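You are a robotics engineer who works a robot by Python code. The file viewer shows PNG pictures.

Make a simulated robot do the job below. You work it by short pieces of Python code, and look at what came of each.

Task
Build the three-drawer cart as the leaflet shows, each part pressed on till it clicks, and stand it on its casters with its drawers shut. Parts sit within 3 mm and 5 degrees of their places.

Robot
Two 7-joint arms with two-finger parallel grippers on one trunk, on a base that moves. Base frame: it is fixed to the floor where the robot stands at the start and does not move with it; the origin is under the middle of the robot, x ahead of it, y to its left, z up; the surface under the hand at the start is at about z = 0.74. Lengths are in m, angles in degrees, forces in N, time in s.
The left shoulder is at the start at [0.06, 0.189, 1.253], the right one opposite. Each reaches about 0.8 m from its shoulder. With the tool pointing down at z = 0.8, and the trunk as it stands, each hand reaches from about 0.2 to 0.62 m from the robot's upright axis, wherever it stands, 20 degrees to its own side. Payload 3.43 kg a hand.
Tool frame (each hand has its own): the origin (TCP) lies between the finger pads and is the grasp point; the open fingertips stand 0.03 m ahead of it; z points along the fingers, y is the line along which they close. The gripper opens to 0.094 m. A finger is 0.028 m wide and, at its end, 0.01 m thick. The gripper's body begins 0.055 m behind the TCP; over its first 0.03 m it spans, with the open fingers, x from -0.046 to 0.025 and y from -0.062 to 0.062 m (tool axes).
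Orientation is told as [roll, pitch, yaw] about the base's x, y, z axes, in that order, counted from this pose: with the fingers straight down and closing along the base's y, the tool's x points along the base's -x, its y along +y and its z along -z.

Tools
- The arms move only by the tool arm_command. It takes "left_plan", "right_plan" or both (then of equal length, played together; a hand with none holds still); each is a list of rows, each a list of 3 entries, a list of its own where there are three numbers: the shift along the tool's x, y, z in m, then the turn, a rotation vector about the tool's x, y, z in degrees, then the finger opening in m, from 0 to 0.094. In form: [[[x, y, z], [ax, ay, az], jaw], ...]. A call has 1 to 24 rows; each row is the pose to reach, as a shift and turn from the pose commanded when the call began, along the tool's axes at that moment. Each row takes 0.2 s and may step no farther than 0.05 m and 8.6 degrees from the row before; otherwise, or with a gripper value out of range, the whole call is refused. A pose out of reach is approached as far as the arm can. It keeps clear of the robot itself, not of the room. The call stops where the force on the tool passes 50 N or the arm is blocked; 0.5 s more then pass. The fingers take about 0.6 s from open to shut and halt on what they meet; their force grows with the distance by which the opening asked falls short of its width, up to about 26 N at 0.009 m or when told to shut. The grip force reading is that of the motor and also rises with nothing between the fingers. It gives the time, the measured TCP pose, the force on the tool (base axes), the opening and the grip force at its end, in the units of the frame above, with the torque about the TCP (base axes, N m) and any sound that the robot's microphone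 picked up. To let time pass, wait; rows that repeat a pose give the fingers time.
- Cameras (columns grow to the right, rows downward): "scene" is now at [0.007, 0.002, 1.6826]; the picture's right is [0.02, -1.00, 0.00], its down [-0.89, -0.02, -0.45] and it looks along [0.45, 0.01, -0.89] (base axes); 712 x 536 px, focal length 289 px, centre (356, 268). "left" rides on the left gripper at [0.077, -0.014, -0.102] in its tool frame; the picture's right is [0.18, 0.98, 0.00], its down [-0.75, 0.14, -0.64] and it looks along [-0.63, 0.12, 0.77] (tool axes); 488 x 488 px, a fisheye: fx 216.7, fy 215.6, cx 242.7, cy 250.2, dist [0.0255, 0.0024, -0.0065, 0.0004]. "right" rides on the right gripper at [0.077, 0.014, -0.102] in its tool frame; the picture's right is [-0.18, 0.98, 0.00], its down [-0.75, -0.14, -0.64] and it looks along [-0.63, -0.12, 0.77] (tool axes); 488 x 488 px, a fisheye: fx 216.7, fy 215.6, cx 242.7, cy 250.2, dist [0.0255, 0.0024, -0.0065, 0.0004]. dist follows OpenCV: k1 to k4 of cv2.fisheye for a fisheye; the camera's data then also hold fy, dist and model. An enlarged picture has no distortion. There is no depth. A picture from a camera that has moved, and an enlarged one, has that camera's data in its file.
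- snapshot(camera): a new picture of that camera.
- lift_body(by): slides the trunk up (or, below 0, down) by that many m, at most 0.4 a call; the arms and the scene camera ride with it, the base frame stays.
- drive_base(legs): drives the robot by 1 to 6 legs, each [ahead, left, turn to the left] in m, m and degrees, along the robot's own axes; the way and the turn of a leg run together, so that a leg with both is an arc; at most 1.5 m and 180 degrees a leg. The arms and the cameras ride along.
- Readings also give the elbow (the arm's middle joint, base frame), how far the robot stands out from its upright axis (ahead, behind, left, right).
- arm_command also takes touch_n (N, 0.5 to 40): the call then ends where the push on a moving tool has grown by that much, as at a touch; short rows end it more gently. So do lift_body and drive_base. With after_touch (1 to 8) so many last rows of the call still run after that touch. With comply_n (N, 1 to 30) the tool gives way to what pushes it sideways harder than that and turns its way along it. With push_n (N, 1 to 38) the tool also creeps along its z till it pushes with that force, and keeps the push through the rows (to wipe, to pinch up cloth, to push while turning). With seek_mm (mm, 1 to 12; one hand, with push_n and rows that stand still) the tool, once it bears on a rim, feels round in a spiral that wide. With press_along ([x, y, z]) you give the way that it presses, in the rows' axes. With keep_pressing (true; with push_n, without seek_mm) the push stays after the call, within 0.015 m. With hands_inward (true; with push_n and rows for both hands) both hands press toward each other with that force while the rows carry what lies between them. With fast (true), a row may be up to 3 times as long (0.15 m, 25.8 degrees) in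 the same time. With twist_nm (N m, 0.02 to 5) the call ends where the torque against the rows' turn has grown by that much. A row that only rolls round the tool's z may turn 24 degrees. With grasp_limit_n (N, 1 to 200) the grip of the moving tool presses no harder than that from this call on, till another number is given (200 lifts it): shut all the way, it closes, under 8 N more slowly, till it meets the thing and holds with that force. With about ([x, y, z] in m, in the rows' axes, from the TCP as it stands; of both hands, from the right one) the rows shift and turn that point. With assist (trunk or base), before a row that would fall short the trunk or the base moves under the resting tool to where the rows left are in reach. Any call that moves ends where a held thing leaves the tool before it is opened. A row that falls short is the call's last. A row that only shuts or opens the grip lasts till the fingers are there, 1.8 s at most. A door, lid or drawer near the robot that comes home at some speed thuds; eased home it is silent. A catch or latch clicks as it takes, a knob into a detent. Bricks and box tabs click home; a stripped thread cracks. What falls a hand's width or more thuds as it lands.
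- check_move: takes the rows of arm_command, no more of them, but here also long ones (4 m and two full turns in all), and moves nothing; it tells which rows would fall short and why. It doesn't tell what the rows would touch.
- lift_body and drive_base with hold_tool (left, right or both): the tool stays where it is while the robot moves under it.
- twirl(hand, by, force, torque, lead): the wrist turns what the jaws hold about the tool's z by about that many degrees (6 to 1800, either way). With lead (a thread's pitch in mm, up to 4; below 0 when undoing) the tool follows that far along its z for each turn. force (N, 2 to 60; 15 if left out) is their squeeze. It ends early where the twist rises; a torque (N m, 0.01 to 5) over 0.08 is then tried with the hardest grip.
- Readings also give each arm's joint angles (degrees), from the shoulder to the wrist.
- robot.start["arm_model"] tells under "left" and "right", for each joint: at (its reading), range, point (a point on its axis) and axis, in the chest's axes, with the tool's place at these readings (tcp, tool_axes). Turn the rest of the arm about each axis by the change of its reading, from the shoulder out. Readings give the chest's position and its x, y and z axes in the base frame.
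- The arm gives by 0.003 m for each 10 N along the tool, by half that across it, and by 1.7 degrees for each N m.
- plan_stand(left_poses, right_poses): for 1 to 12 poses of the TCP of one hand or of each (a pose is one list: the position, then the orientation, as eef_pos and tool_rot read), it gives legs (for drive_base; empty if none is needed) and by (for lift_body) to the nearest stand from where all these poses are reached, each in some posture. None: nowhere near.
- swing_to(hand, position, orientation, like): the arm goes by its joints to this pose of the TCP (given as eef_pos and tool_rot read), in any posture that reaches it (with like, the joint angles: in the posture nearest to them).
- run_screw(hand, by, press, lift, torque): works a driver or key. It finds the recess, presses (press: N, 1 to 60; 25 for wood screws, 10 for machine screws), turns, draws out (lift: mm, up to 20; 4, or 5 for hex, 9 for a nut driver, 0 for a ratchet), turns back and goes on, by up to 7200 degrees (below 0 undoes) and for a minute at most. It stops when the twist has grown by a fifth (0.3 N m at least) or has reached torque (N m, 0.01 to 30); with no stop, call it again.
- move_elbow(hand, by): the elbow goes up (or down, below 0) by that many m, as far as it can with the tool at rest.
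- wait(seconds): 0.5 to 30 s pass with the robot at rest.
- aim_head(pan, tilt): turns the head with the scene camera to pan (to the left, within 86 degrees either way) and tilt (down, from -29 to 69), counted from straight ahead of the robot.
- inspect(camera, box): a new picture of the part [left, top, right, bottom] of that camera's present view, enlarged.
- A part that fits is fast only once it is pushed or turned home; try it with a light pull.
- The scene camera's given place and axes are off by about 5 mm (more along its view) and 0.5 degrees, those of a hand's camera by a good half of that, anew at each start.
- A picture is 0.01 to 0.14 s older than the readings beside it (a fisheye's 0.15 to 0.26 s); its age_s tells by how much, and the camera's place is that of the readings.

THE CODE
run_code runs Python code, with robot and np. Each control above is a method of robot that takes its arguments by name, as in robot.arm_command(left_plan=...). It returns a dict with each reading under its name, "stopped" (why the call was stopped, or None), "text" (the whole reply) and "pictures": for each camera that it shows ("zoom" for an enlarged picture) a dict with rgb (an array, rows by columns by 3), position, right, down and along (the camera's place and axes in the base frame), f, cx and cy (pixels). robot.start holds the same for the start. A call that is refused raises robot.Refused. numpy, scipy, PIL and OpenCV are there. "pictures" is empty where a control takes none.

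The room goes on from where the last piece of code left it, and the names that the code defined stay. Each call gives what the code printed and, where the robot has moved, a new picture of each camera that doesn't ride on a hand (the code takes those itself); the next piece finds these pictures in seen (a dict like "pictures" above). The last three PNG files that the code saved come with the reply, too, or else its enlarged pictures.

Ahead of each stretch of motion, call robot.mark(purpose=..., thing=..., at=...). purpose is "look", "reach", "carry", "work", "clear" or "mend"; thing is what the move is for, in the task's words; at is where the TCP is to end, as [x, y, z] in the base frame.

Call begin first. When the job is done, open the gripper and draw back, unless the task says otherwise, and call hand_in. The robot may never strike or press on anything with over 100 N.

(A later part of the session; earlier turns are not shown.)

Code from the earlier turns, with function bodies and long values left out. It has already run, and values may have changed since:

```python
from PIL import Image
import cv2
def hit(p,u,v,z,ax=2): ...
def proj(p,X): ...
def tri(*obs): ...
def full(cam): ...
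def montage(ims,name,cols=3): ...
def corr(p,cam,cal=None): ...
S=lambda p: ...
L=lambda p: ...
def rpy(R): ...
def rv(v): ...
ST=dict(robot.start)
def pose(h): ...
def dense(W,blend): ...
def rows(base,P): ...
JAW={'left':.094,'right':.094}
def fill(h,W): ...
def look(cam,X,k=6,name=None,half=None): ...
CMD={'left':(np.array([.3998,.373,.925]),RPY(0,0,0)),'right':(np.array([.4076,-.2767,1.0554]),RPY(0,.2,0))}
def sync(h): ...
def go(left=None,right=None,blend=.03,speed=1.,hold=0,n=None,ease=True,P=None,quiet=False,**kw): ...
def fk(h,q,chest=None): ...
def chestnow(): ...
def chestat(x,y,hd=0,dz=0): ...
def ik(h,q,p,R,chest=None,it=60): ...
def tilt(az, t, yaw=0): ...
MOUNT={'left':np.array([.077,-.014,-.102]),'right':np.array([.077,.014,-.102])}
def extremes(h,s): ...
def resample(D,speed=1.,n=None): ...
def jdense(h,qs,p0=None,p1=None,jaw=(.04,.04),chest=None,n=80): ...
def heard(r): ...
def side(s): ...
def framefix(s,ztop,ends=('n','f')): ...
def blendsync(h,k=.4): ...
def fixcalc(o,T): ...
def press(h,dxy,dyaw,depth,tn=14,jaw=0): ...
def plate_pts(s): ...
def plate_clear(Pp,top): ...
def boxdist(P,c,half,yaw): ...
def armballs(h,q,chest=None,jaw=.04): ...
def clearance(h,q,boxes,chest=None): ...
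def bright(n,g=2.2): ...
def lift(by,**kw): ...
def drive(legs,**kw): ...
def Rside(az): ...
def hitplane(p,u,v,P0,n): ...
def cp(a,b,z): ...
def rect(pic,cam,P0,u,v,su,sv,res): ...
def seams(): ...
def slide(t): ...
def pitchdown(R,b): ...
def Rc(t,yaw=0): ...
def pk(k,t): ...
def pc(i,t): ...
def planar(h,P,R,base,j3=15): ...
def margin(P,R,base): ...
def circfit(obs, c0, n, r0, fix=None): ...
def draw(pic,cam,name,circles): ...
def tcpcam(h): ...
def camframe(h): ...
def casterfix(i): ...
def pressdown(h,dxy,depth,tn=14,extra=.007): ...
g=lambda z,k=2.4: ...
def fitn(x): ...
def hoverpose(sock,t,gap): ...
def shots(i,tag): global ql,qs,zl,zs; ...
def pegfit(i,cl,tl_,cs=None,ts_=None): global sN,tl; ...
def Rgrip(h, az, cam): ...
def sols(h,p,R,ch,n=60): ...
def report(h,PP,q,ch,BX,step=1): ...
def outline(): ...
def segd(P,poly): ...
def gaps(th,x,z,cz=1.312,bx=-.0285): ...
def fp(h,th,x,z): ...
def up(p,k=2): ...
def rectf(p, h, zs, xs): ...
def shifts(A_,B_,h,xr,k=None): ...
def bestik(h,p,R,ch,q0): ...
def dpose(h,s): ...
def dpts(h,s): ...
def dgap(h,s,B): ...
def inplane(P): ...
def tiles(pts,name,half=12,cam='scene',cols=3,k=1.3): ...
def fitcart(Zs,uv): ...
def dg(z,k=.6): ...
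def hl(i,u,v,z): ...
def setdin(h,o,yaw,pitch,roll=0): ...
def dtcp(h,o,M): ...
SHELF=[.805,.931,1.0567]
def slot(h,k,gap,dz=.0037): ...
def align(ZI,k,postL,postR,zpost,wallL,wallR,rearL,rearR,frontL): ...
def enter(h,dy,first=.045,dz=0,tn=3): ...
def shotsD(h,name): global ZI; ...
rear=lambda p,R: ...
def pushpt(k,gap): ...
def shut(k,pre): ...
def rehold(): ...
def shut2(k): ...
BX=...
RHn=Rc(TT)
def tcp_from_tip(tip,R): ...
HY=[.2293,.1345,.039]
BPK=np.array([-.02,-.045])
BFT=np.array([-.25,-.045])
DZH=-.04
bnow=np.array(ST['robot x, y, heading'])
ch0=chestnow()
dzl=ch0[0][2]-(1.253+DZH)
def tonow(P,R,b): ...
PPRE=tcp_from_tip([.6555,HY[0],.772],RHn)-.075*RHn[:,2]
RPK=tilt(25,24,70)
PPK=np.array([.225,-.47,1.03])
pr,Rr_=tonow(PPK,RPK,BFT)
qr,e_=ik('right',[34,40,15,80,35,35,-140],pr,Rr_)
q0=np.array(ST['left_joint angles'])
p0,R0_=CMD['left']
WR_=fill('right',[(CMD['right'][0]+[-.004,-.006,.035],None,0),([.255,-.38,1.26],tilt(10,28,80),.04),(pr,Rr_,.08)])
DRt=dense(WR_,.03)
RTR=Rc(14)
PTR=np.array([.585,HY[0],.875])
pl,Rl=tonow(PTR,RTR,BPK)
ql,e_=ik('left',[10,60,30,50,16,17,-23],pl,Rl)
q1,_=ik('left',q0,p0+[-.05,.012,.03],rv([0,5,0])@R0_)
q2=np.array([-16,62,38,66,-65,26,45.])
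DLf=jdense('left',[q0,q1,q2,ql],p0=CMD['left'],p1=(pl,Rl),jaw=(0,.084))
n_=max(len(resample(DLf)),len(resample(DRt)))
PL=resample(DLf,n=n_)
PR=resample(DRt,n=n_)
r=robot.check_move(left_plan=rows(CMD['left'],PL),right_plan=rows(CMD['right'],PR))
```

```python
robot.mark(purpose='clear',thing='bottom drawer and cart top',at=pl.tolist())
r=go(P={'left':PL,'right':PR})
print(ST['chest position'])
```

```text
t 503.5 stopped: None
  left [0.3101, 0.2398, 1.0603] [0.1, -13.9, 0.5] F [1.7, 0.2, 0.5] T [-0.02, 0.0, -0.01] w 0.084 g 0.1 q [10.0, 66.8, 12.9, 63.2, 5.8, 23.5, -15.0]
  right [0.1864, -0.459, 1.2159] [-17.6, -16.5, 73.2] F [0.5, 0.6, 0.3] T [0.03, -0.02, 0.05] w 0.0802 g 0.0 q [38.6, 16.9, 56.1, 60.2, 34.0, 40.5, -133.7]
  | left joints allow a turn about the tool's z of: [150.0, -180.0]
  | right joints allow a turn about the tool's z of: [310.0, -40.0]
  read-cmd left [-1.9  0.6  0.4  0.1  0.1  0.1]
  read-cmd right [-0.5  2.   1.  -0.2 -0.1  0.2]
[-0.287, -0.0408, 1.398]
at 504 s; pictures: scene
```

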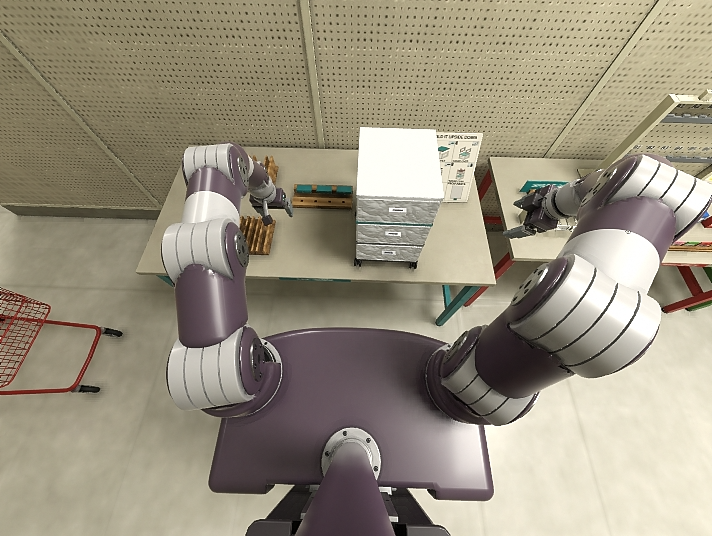

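```python
full('scene');ZbA=[look('scene',cp(-.153,0,s+.0768),half=16) for s in SHELF]
robot.mark(purpose='reach',thing='first handle',at=(CMD['left'][0]-[0,0,dzl]).tolist())
r=lift(-dzl)
print(ST['chest position'])
full('scene');ZbB=tiles([cp(-.153,0,s+.0768) for s in SHELF],'h1_br.png',half=16,cols=2,k=.8)
p=full('right');Image.fromarray(cv2.resize(g(p,1.2),None,fx=2,fy=2,interpolation=cv2.INTER_CUBIC)).save('h1_right.png')
montage([g(z,.8) for z in ZbA],'h1_brA.png',cols=2)
```

```text
t 506.9 stopped: None
  left [0.3092, 0.2399, 0.8756] [0.1, -13.9, 0.5] F [0.7, -0.2, 0.3] T [-0.01, 0.01, 0.0] w 0.084 g 0.1 q [10.0, 67.6, 11.8, 63.8, 5.8, 23.1, -15.1]
  right [0.1878, -0.4587, 1.032] [-17.5, -16.5, 73.1] F [0.7, -0.4, -0.7] T [0.0, 0.0, -0.02] w 0.0802 g 0.0 q [38.6, 16.8, 57.4, 58.6, 33.6, 40.9, -133.2]
trunk [-0.786, 0.204] [array([-2.8,  0.7,  0.6]), array([0.9, 2.3, 2. ])]
[-0.2882, -0.0403, 1.2163]
at 507 s; pictures: scene, h1_br.png, h1_right.png, h1_brA.png
```

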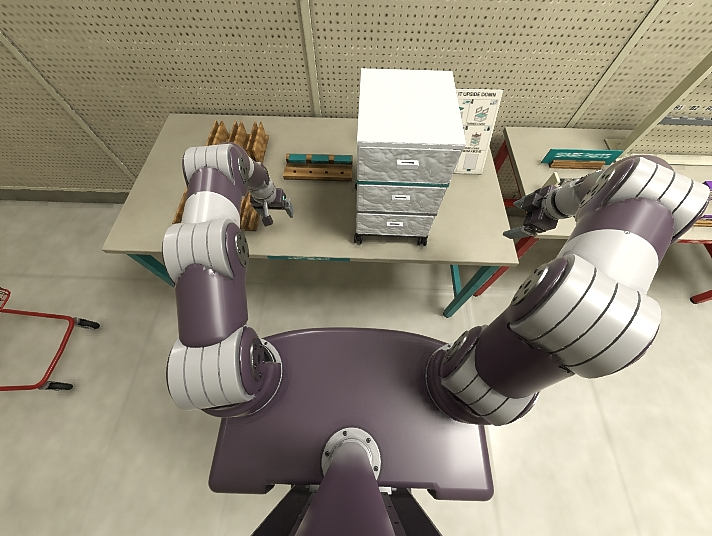

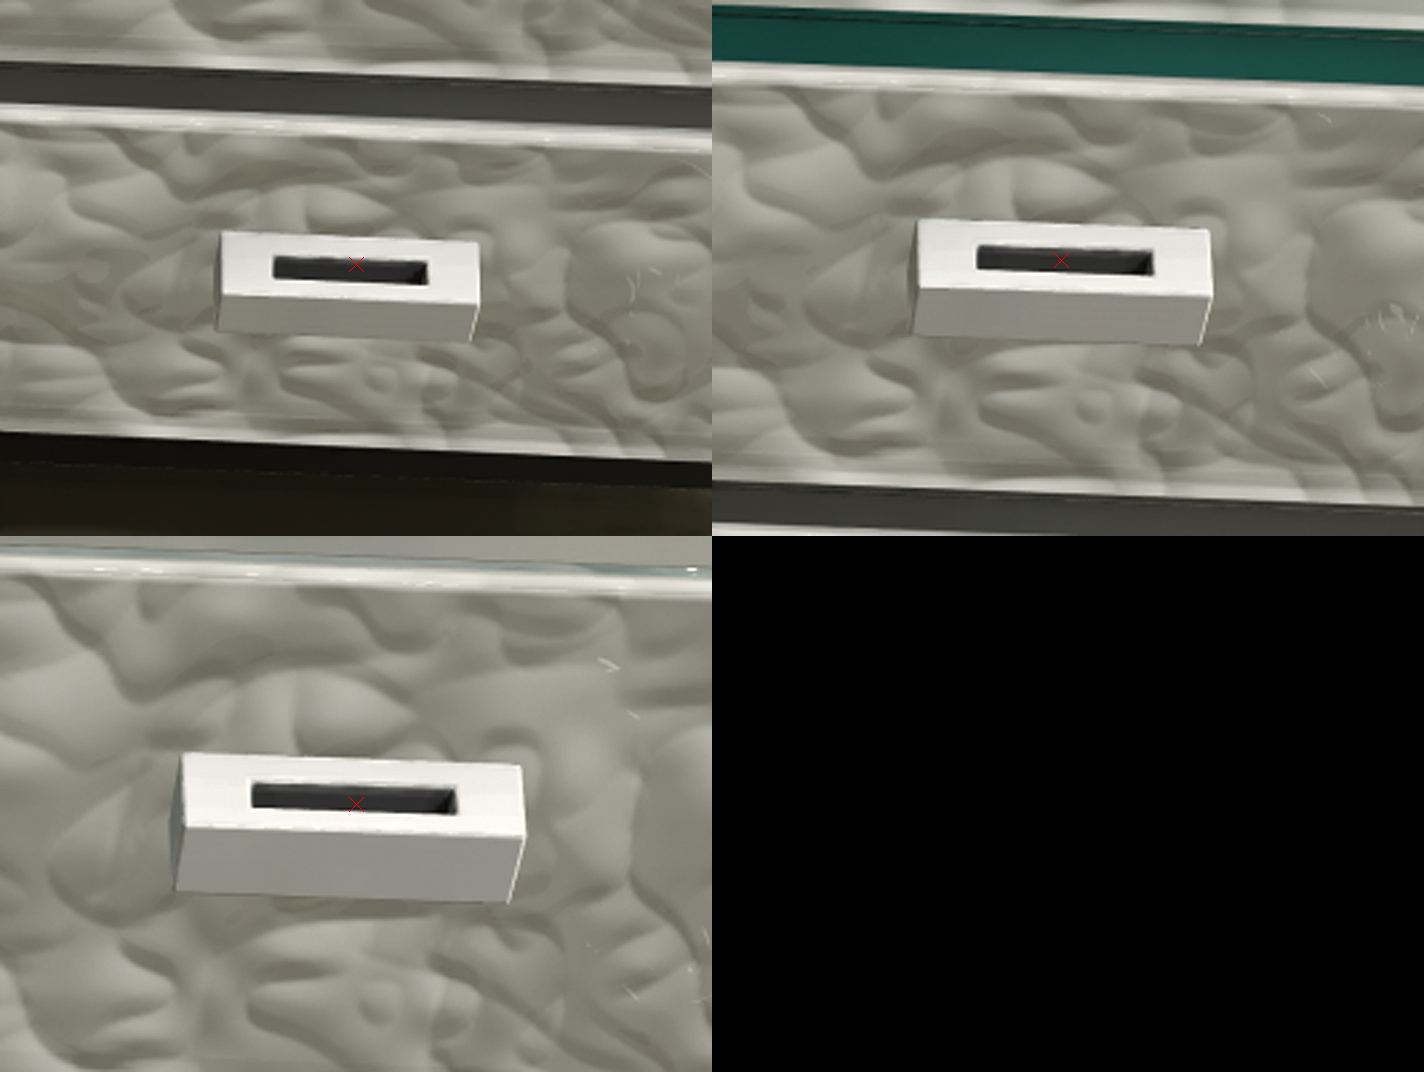

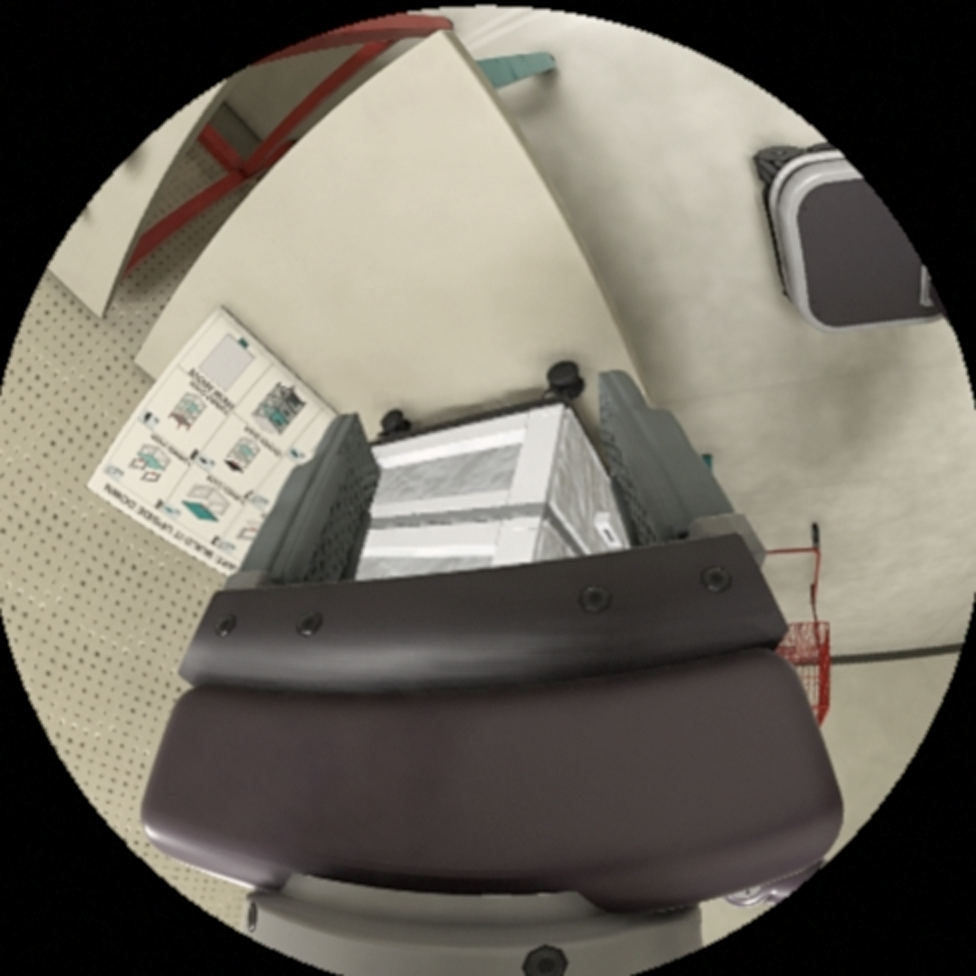

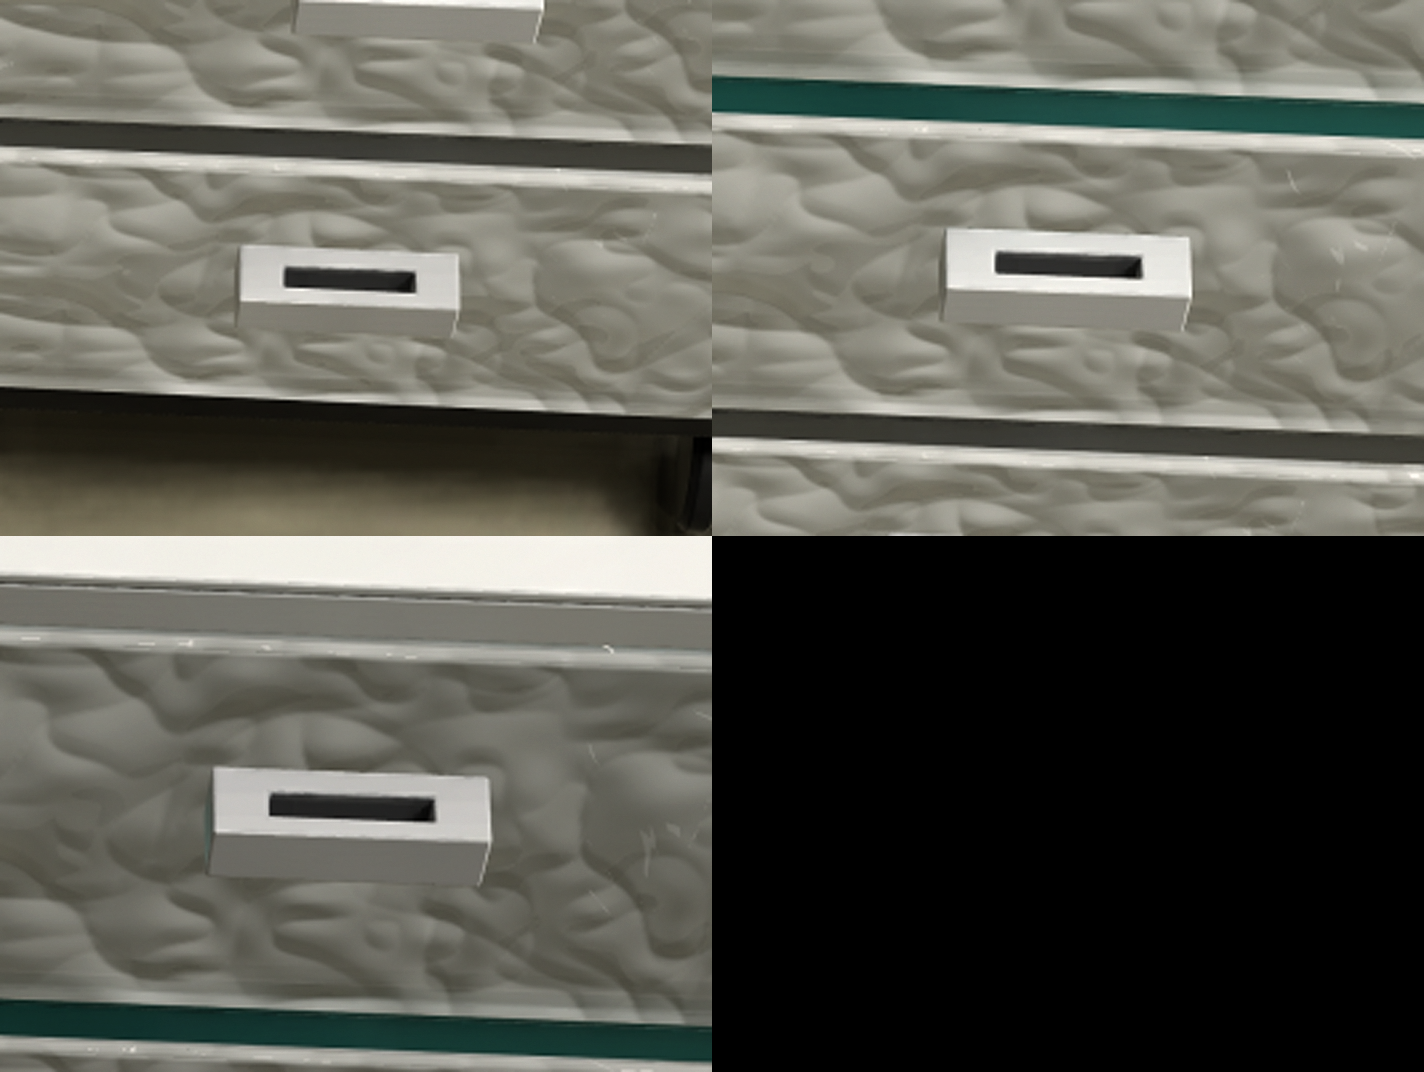

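```python
uvA=[[(285,267),(416,272),(284,287),(416,293)],[(996-712,251),(1142-712,256),(995-712,273),(1142-712,278)],[(269,793-536),(436,798-536),(269,817-536),(436,823-536)]]
uvB=[[(274,255),(428,260),(273,279),(428,285)],[(977-712,245),(1153-712,250),(976-712,269),(1154-712,275)],[(252,783-536),(457,789-536),(251,808-536),(459,815-536)]]
SLOT=[]
for a_,b_,ua,ub,s in zip(ZbA,ZbB,uvA,uvB,SHELF):
    T_=np.array([tri((S(a_),*u1),(S(b_),*u2))[0] for u1,u2 in zip(ua,ub)])
    Ha=np.array([hit(S(a_),*u1,s+.0768) for u1 in ua]);Hb=np.array([hit(S(b_),*u1,s+.0768) for u1 in ub])
    print('tri',np.round(T_.mean(0),4),'A',np.round(Ha.mean(0),4),'B',np.round(Hb.mean(0),4),'size',np.round([(Hb[0]+Hb[1]-Hb[2]-Hb[3])[0]/2,(Hb[0]+Hb[2]-Hb[1]-Hb[3])[1]/2],4));SLOT.append((Ha.mean(0)+Hb.mean(0))/2)
full('left');ZH0=look('left',[.66,HY[0],.772],half=40)
full('right');ZR0=look('right',SLOT[0],half=40)
def driveto(b,hd=0.):
    a=np.array(ST['robot x, y, heading']);d_=rv([0,0,-(a[2]+hd)/2])@np.r_[np.array(b)-a[:2],0]
    return drive([[float(d_[0]),float(d_[1]),float(hd-a[2])]])
robot.mark(purpose='reach',thing='first handle',at=PTR.tolist())
r=driveto(BPK)
full('left');ZH1=look('left',[.66,HY[0],.772],half=60)
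full('scene');ZS_=look('scene',[.66,.135,.775],half=40)
montage([g(ZH0,1.3),g(ZH1,1.3),g(ZR0,1.0)],'h2_l.png',cols=3);Image.fromarray(cv2.resize(g(ZS_,1.3),None,fx=2,fy=2,interpolation=cv2.INTER_CUBIC)).save('h2_s.png')
```

```text
tri [ 0.2567 -0.1534  0.8887] A [ 0.2607 -0.1543  0.8818] B [ 0.2617 -0.1543  0.8818] size [0.006 0.031]
tri [ 0.2591 -0.1551  1.0127] A [ 0.2624 -0.1559  1.0078] B [ 0.2633 -0.156   1.0078] size [0.0055 0.0312]
tri [ 0.2597 -0.1543  1.1377] A [ 0.263  -0.155   1.1335] B [ 0.2642 -0.1552  1.1335] size [0.0053 0.0314]
t 508.8 stopped: None
  left [0.5844, 0.2326, 0.8746] [0.1, -13.6, 0.2] F [1.5, -0.7, -1.1] T [-0.02, 0.01, -0.04] w 0.084 g 0.0 q [10.0, 67.1, 12.1, 64.5, 6.0, 22.7, -15.3]
  right [0.459, -0.4673, 1.0295] [-17.4, -16.5, 72.9] F [0.6, 0.6, -0.6] T [0.0, 0.04, 0.01] w 0.0802 g 0.1 q [38.9, 16.2, 57.8, 59.0, 33.8, 40.9, -133.7]
base [-0.0211 -0.0433  0.5   ] [array([ 2.9, -3.7, -0.4]), array([ 1.4, -3.2, -0.5])]
at 509 s; pictures: scene, h2_l.png, h2_s.png
```

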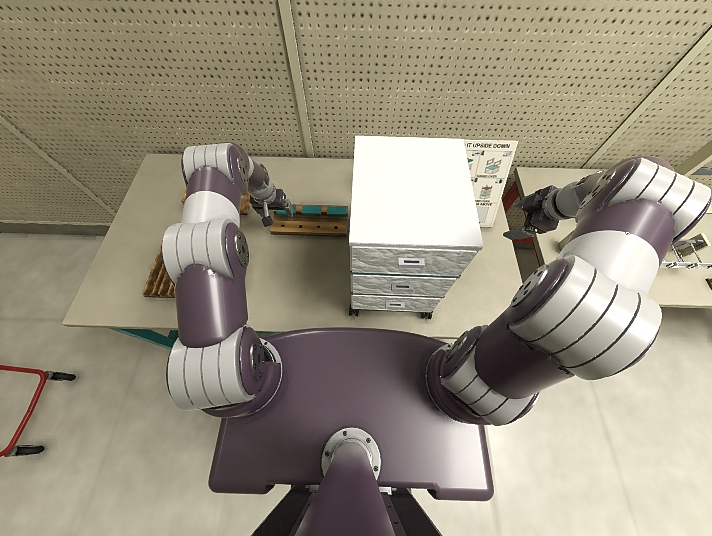

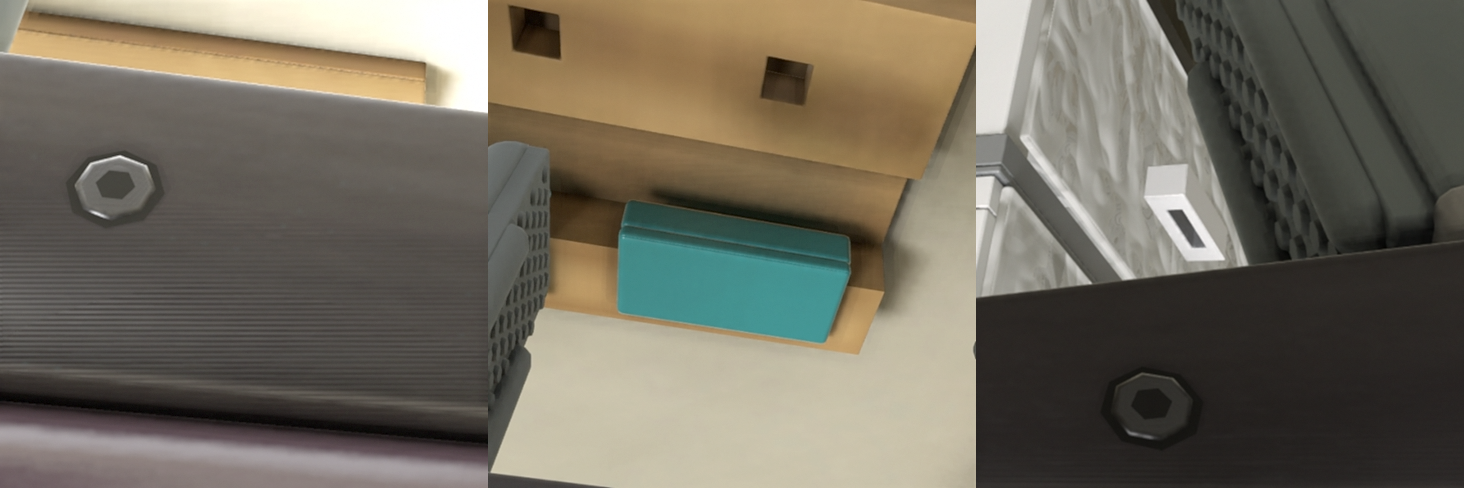

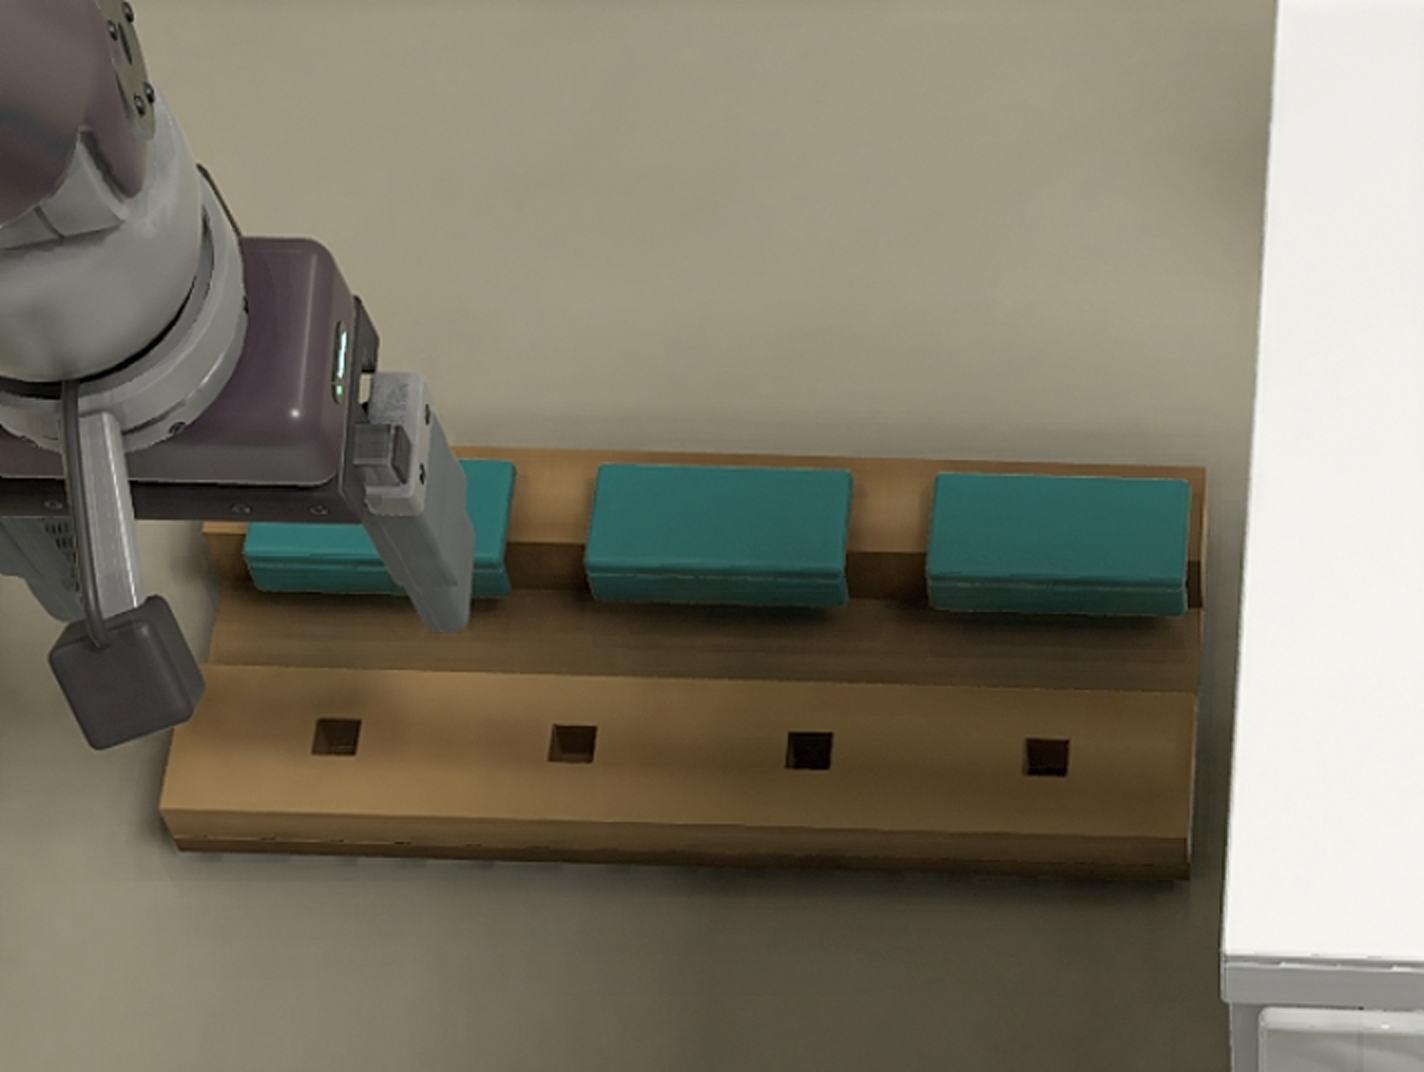

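```python
ZH1b=look('left',[.664,HY[0]+.005,.772],half=42)
def boxedges(lo,hi):
    import itertools
    C_=np.array(list(itertools.product(*zip(lo,hi))));return [(C_[i],C_[j]) for i in range(8) for j in range(i+1,8) if (C_[i]!=C_[j]).sum()==1]
def overlay(z,cam,segs,k=1.3,sc=2,col=(255,0,0)):
    im=cv2.resize(g(z,k),None,fx=sc,fy=sc,interpolation=cv2.INTER_CUBIC).copy();pc=corr(z,cam)
    for a,b in segs:
        u=(proj(pc,a)+.5)*sc-.5;v=(proj(pc,b)+.5)*sc-.5
        cv2.line(im,tuple(np.round(u*16).astype(int).tolist()),tuple(np.round(v*16).astype(int).tolist()),col,1,cv2.LINE_AA,4)
    return im
def hmodel(y,x=.647,z=.7752): return boxedges([x,y-.03575,z-.0042],[x+.034,y+.03575,z])+boxedges([x,y-.03575,z-.0167],[x+.005,y+.03575,z-.0042])
segs=hmodel(HY[0])+[(np.array([.656,.15,.771]),np.array([.656,.28,.771])),(np.array([.689,.15,.771]),np.array([.689,.28,.771]))]
Image.fromarray(overlay(ZH1b,'left',segs)).save('h2_ov.png')
Image.fromarray(overlay(ZS_,'scene',segs+hmodel(HY[1])+hmodel(HY[2]))).save('h2_ovs.png')
for nm,uv in dict(nr=(131,234),nl=(362,272),fr=(129,313),fl=(340,343)).items(): print(nm,np.round(hit(L(ZH1),*uv,.7752),4))
print('ledge',[np.round(hit(L(ZH1),*uv,.771),4) for uv in((396,291),(371,353),(100,243))])
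print('ledge tri',tri((L(ZH1),396,291),(S(ZS_),202/2,531/2)))
print('far right corner tri',tri((L(ZH1),129,313),(S(ZS_),517/2,461/2)))
```

```text
nr [0.654  0.193  0.7752]
nl [0.6543 0.2643 0.7752]
fr [0.6894 0.193  0.7752]
fl [0.6885 0.2652 0.7752]
ledge [array([0.6641, 0.2782, 0.771 ]), array([0.6961, 0.2784, 0.771 ]), array([0.6637, 0.183 , 0.771 ])]
ledge tri (array([0.6485, 0.2725, 0.7866]), [0.0007, 0.0007])
far right corner tri (array([0.6851, 0.1924, 0.7766]), [0.002, 0.002])
at 509 s; pictures: h2_ov.png, h2_ovs.png
```

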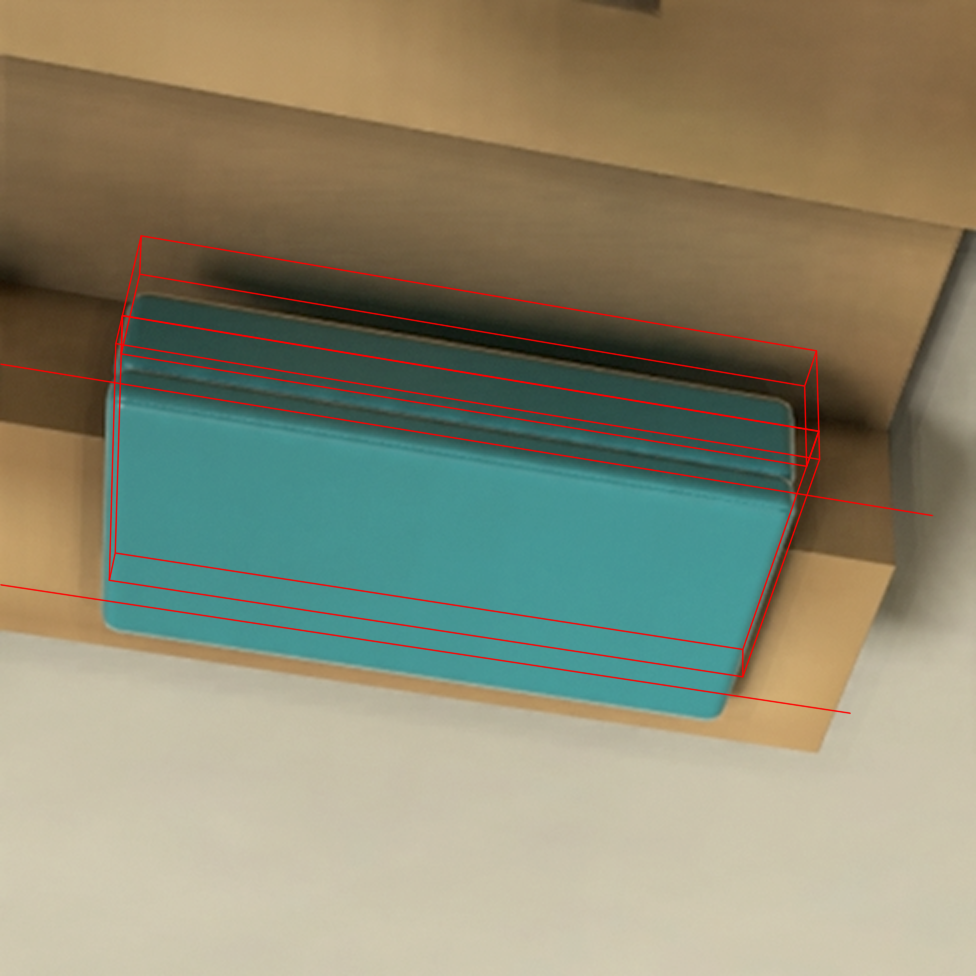

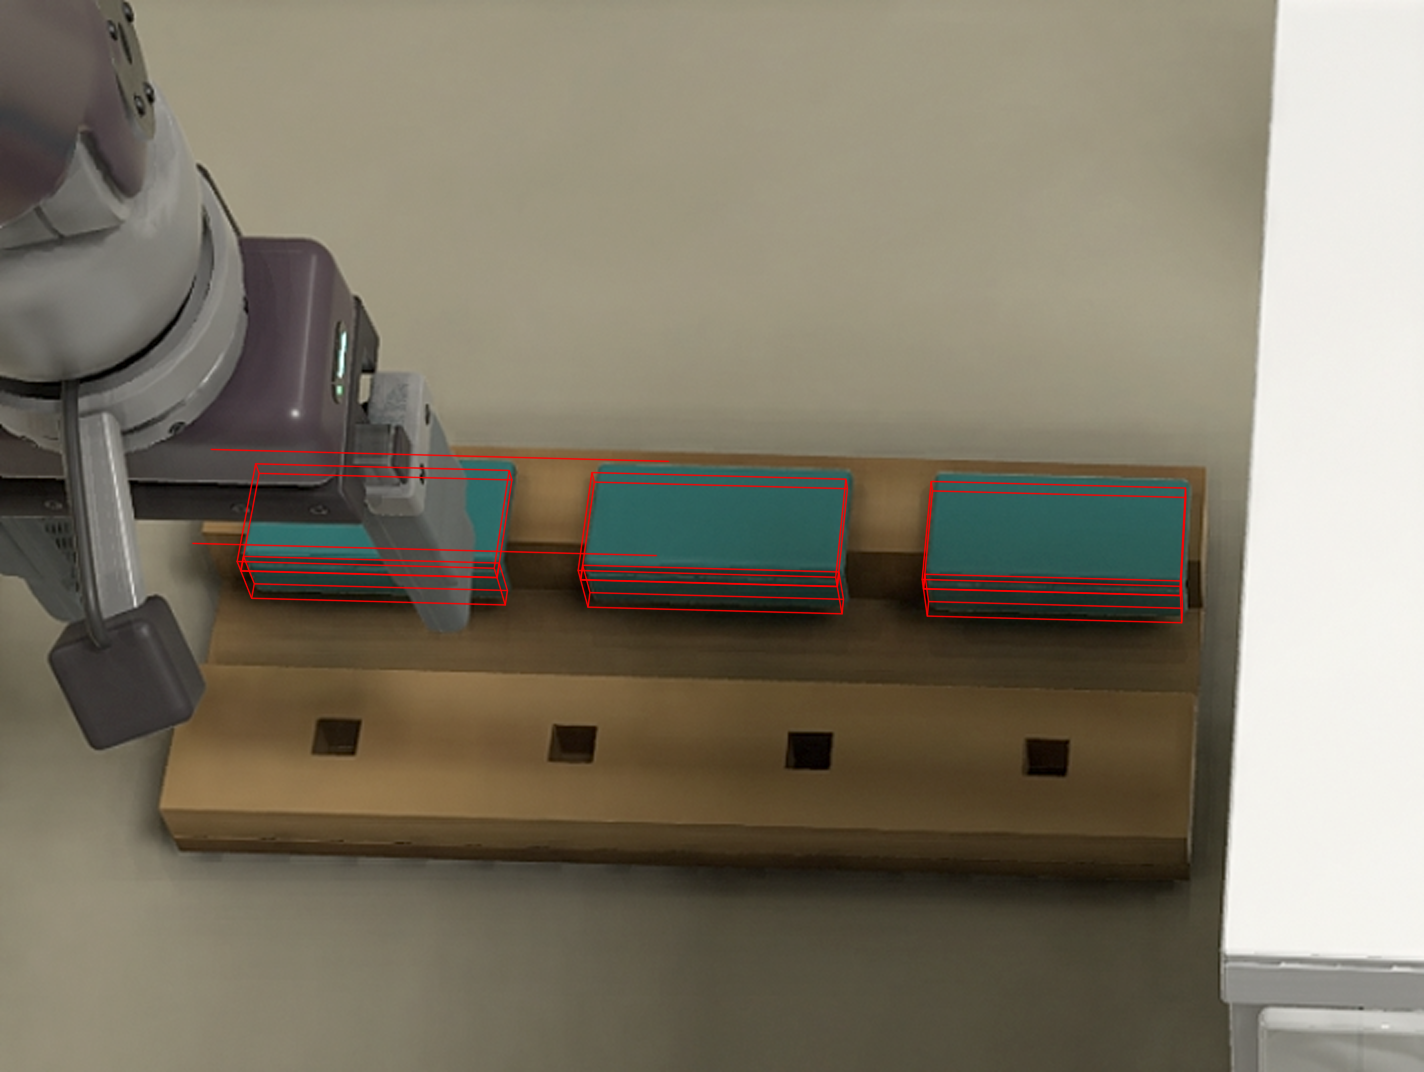

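```python
p_,R_=pose('left');CMD['left']=(p_-np.array([-.0015,.0005,.0005]),rv([0,0,-.25])@CMD['left'][1]);print(rpy(CMD['left'][1]))
TIP0=np.array([.6555,HY[0]-.0005,.772]);PG=tcp_from_tip(TIP0,RHn)
PHV=PG-.028*RHn[:,2]
robot.mark(purpose='reach',thing='first handle',at=PG.tolist())
r=go(left=[(PHV-.02*RHn[:,2]+[-.003,0,0],Rc(24),.084),(PHV,RHn,.084)],hold=2)
full('left');ZH2=look('left',[.664,HY[0],.772],half=60)
Image.fromarray(overlay(ZH2,'left',segs)).save('h3_ov.png')
full('scene');ZS2_=look('scene',[.66,.2,.775],half=26)
Image.fromarray(overlay(ZS2_,'scene',segs+hmodel(HY[1]))).save('h3_ovs.png')
```

```text
[ -0.   -14.     0.25]
t 510.0 stopped: None
  left [0.6235, 0.2305, 0.8223] [-0.1, -27.5, 0.1] F [0.1, -0.7, 0.4] T [-0.01, -0.01, -0.01] w 0.084 g 0.0 q [9.8, 76.1, 18.7, 49.9, 30.5, 9.3, -39.1]
  | left_mean force: [1.28, 0.02, -0.2]
  | right_mean force: [-0.1, -0.12, -0.05]
  | left joints allow a turn about the tool's z of: [150.0, -220.0]
  read-cmd left [-4.8  1.7 -0.9 -0.1  0.5  0.1]
at 510 s; pictures: scene, h3_ov.png, h3_ovs.png
```

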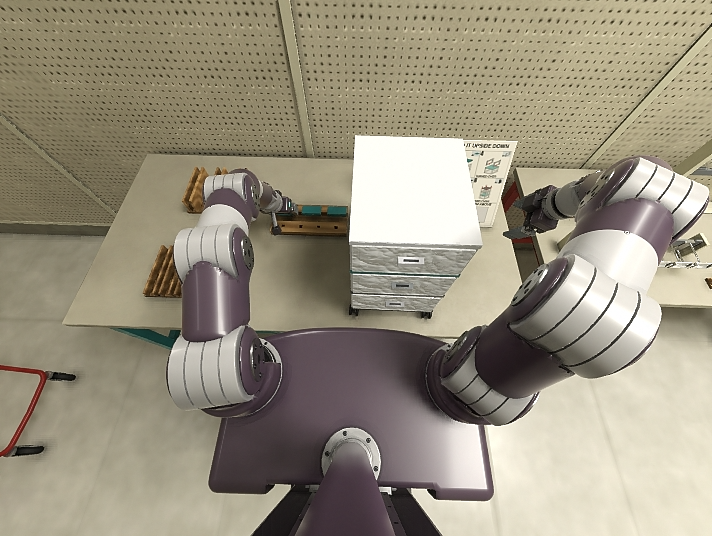

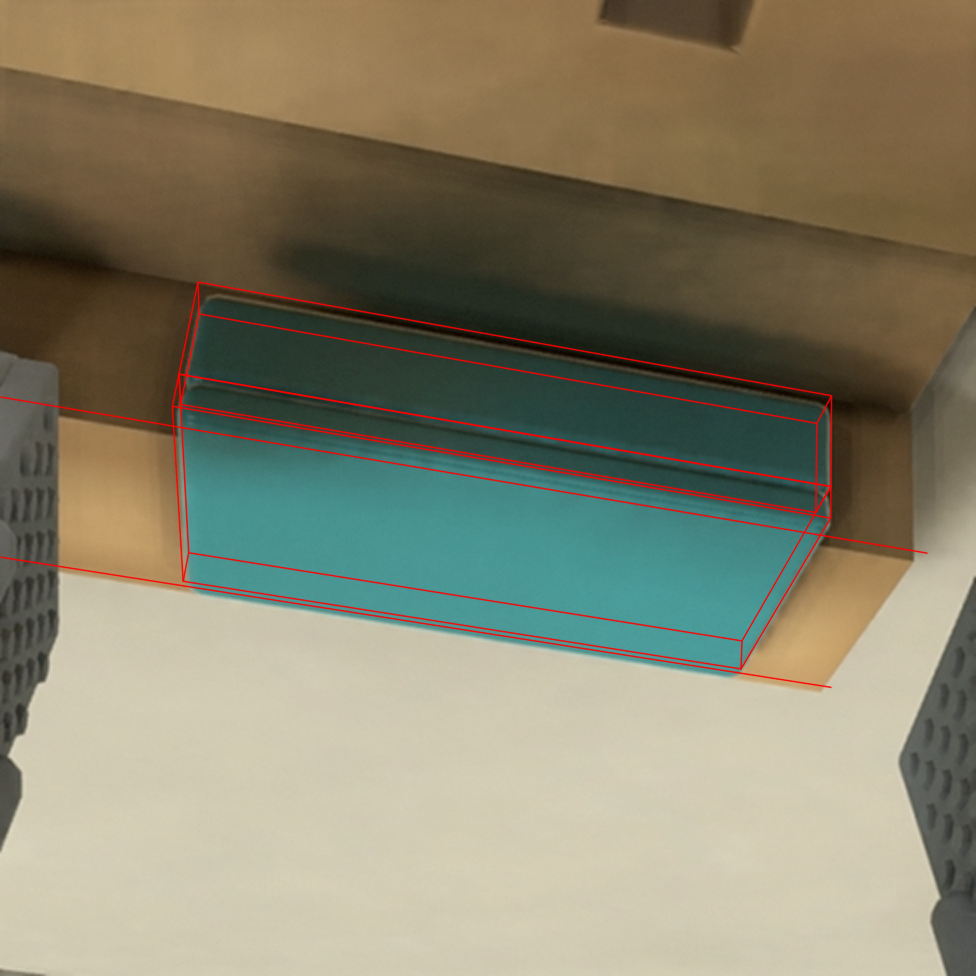

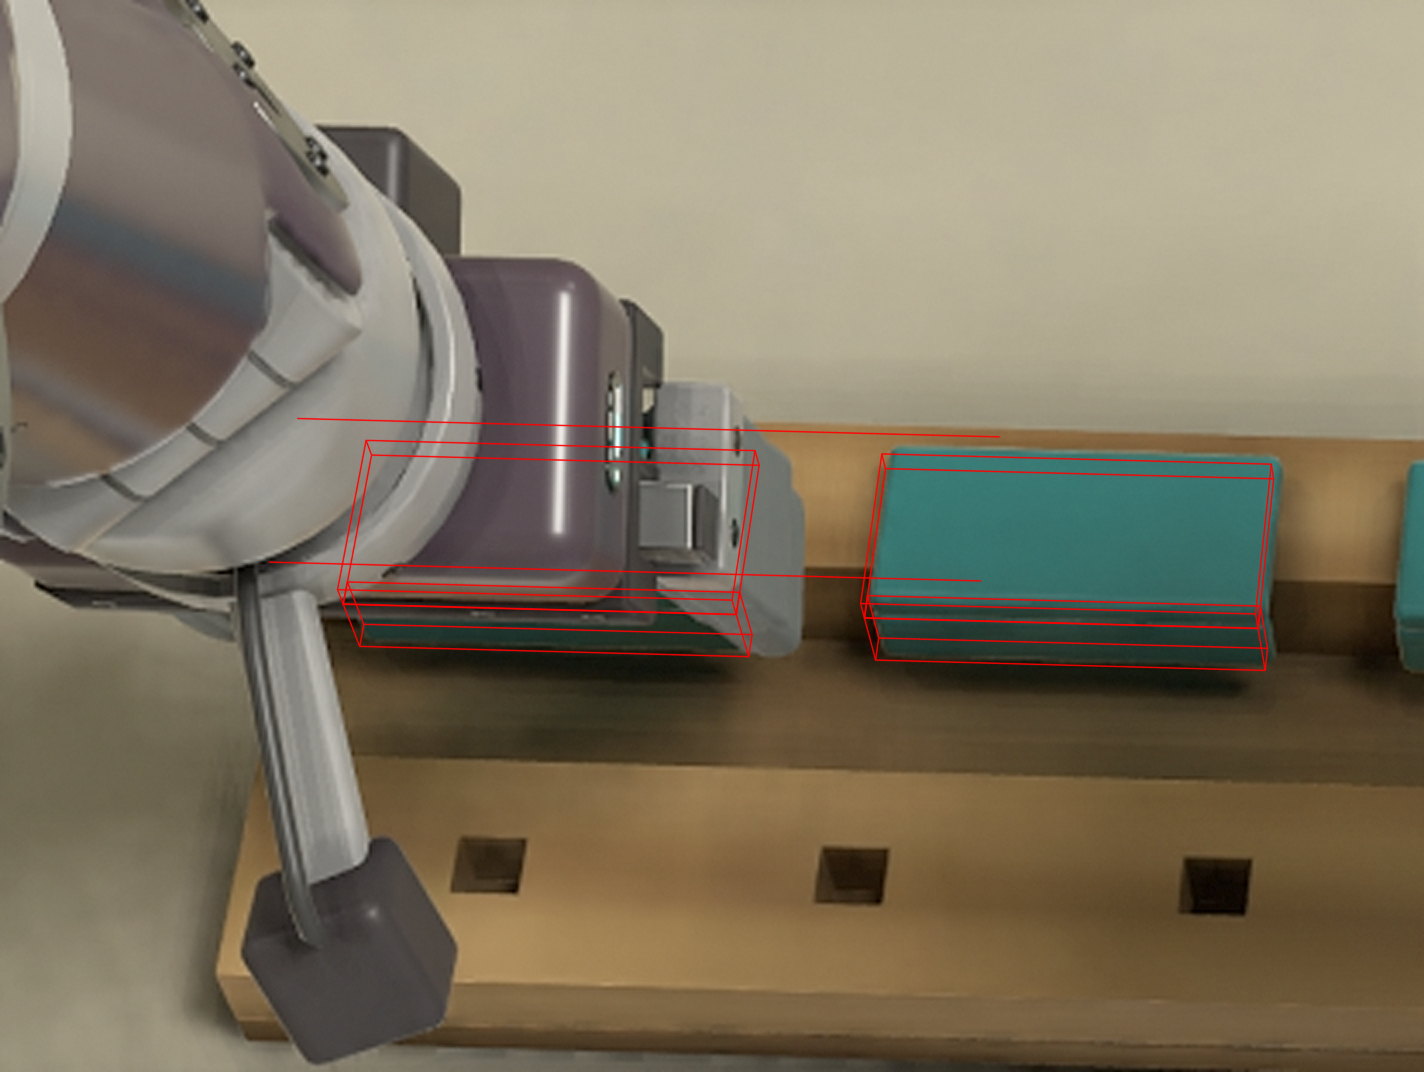

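```python
p_,R_=pose('left')
def T2W(x,y,z): return p_+R_@np.array([x,y,z])
ims=[]
for sgn in(1,-1):
    y_=sgn*.042;z=look('left',T2W(0,y_,.015),half=45)
    sg=[(T2W(x,y_,-.005),T2W(x,y_,.03)) for x in(-.014,-.007,0,.007,.014)]+[(T2W(-.014,y_,zz),T2W(.014,y_,zz)) for zz in(0,.01,.02,.03)]
    ims.append(overlay(z,'left',sg,k=1.5))
montage(ims,'h3_f.png',cols=2)
```

```text
at 510 s; pictures: h3_f.png
```

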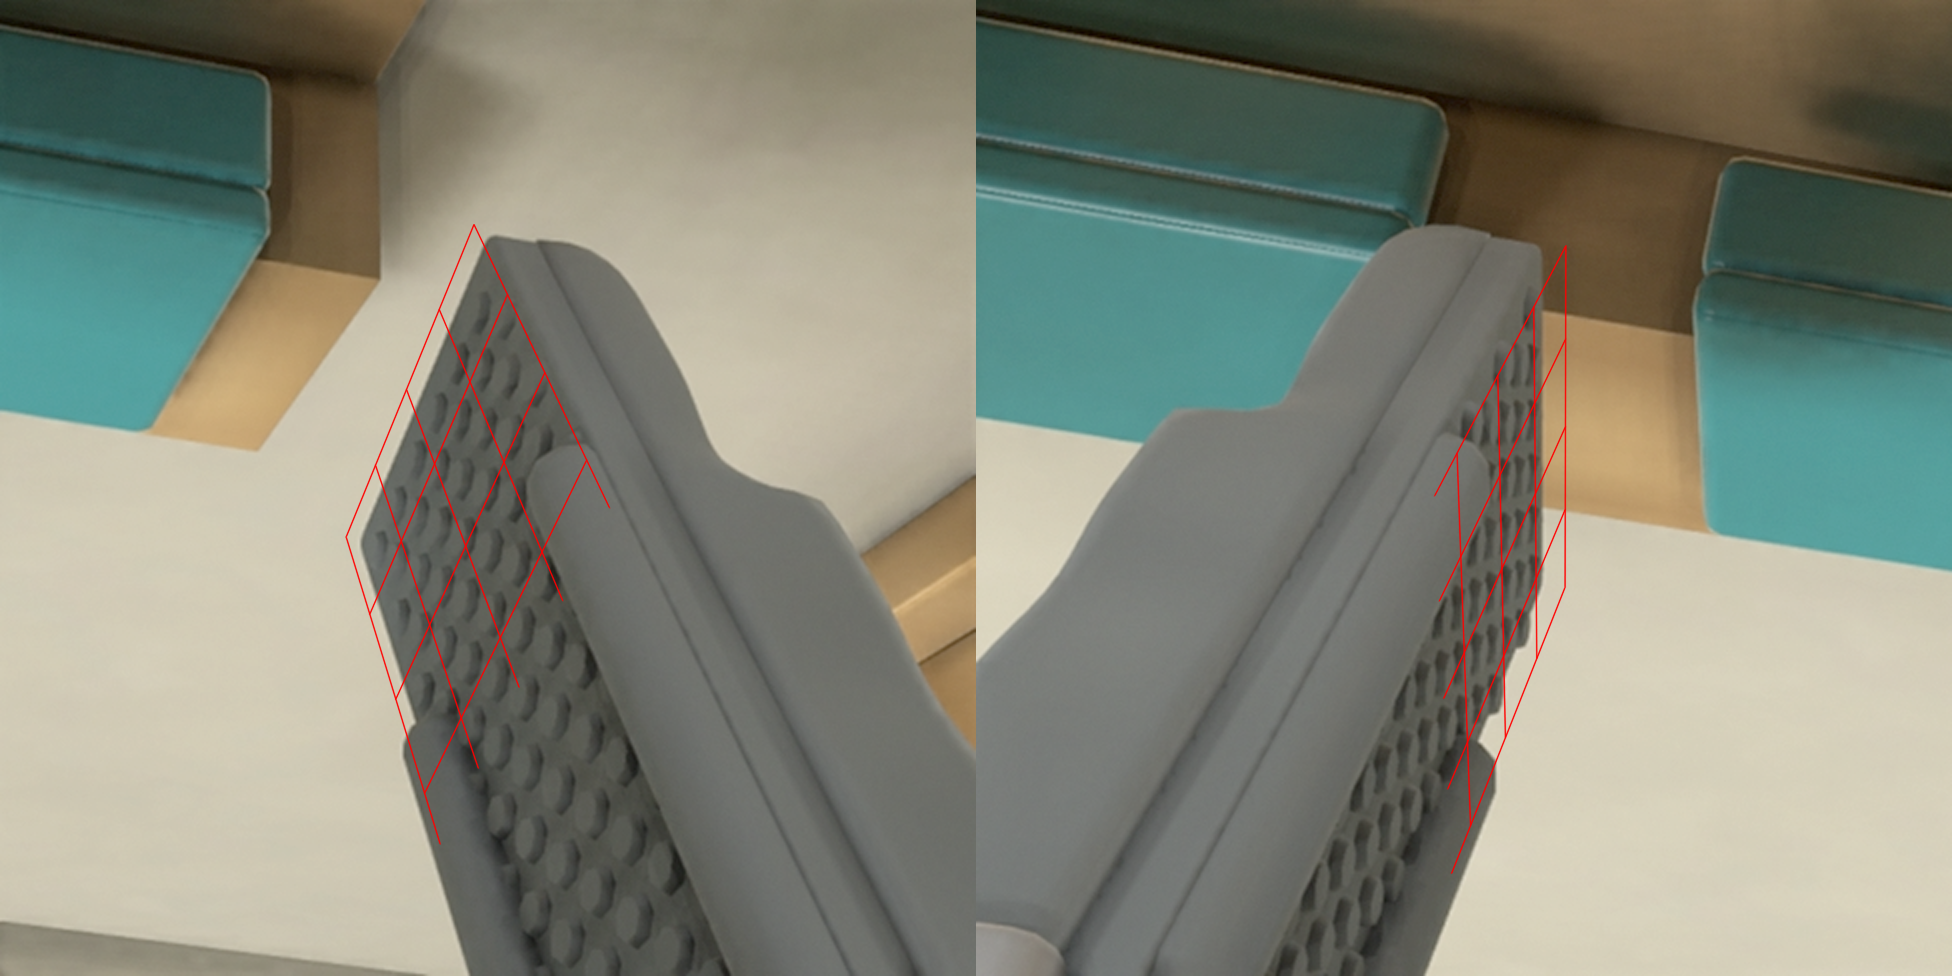

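```python
def reachin(tip_target,extra=.003,tn=3):
    p_,R_=pose('left');d=np.array(tip_target)-(p_+.03*R_[:,2]);pc,Rc_=CMD['left'];zt=Rc_[:,2];a=d@zt;lat=d-a*zt
    ss=[];s=0
    while s<a-.012: s+=.005;ss.append(s)
    while s<a+extra: s+=.002;ss.append(s)
    PP_=[(pc+lat*min(1,(k_+1)/3)+s*zt,Rc_,JAW['left']) for k_,s in enumerate(ss)]
    print('along %.4f'%a,'lat',np.round(lat,4),len(PP_))
    r=go(P={'left':PP_},touch_n=tn);p_,R_=pose('left');print('tip',np.round(p_+.03*R_[:,2],4),'past target %.4f'%((p_+.03*R_[:,2]-tip_target)@zt));return r
r=reachin([.6568,.2293,.7705])
full('left');ZH3=look('left',[.66,HY[0],.772],half=85)
Image.fromarray(overlay(ZH3,'left',hmodel(HY[0],.6485))).save('h4_ov.png')
```

```text
along 0.0314 lat [ 0.0047 -0.0012  0.0025] 12
t 513.2 stopped: stopped in row 12 (left hand): the force on the tool changed by as much as was asked; the commanded pose now lies on the row's line, as far along as the tool got
  left [0.6464, 0.2265, 0.7964] [-0.1, -27.6, 0.0] F [-2.6, 0.4, 4.2] T [-0.18, -0.08, -0.05] w 0.084 g 0.0 q [9.0, 90.6, 6.2, 42.2, 18.1, 14.2, -25.8]
  | left joints allow a turn about the tool's z of: [150.0, -200.0]
  | stopped in row 12 (left hand): the force on the tool changed by as much as was asked; the commanded pose now lies on the row's line, as far along as the tool got
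  read-cmd left [0. 0. 0. 0. 0. 0.]
tip [0.6603 0.2264 0.7698] past target 0.0022
at 513 s; pictures: scene, h4_ov.png
```

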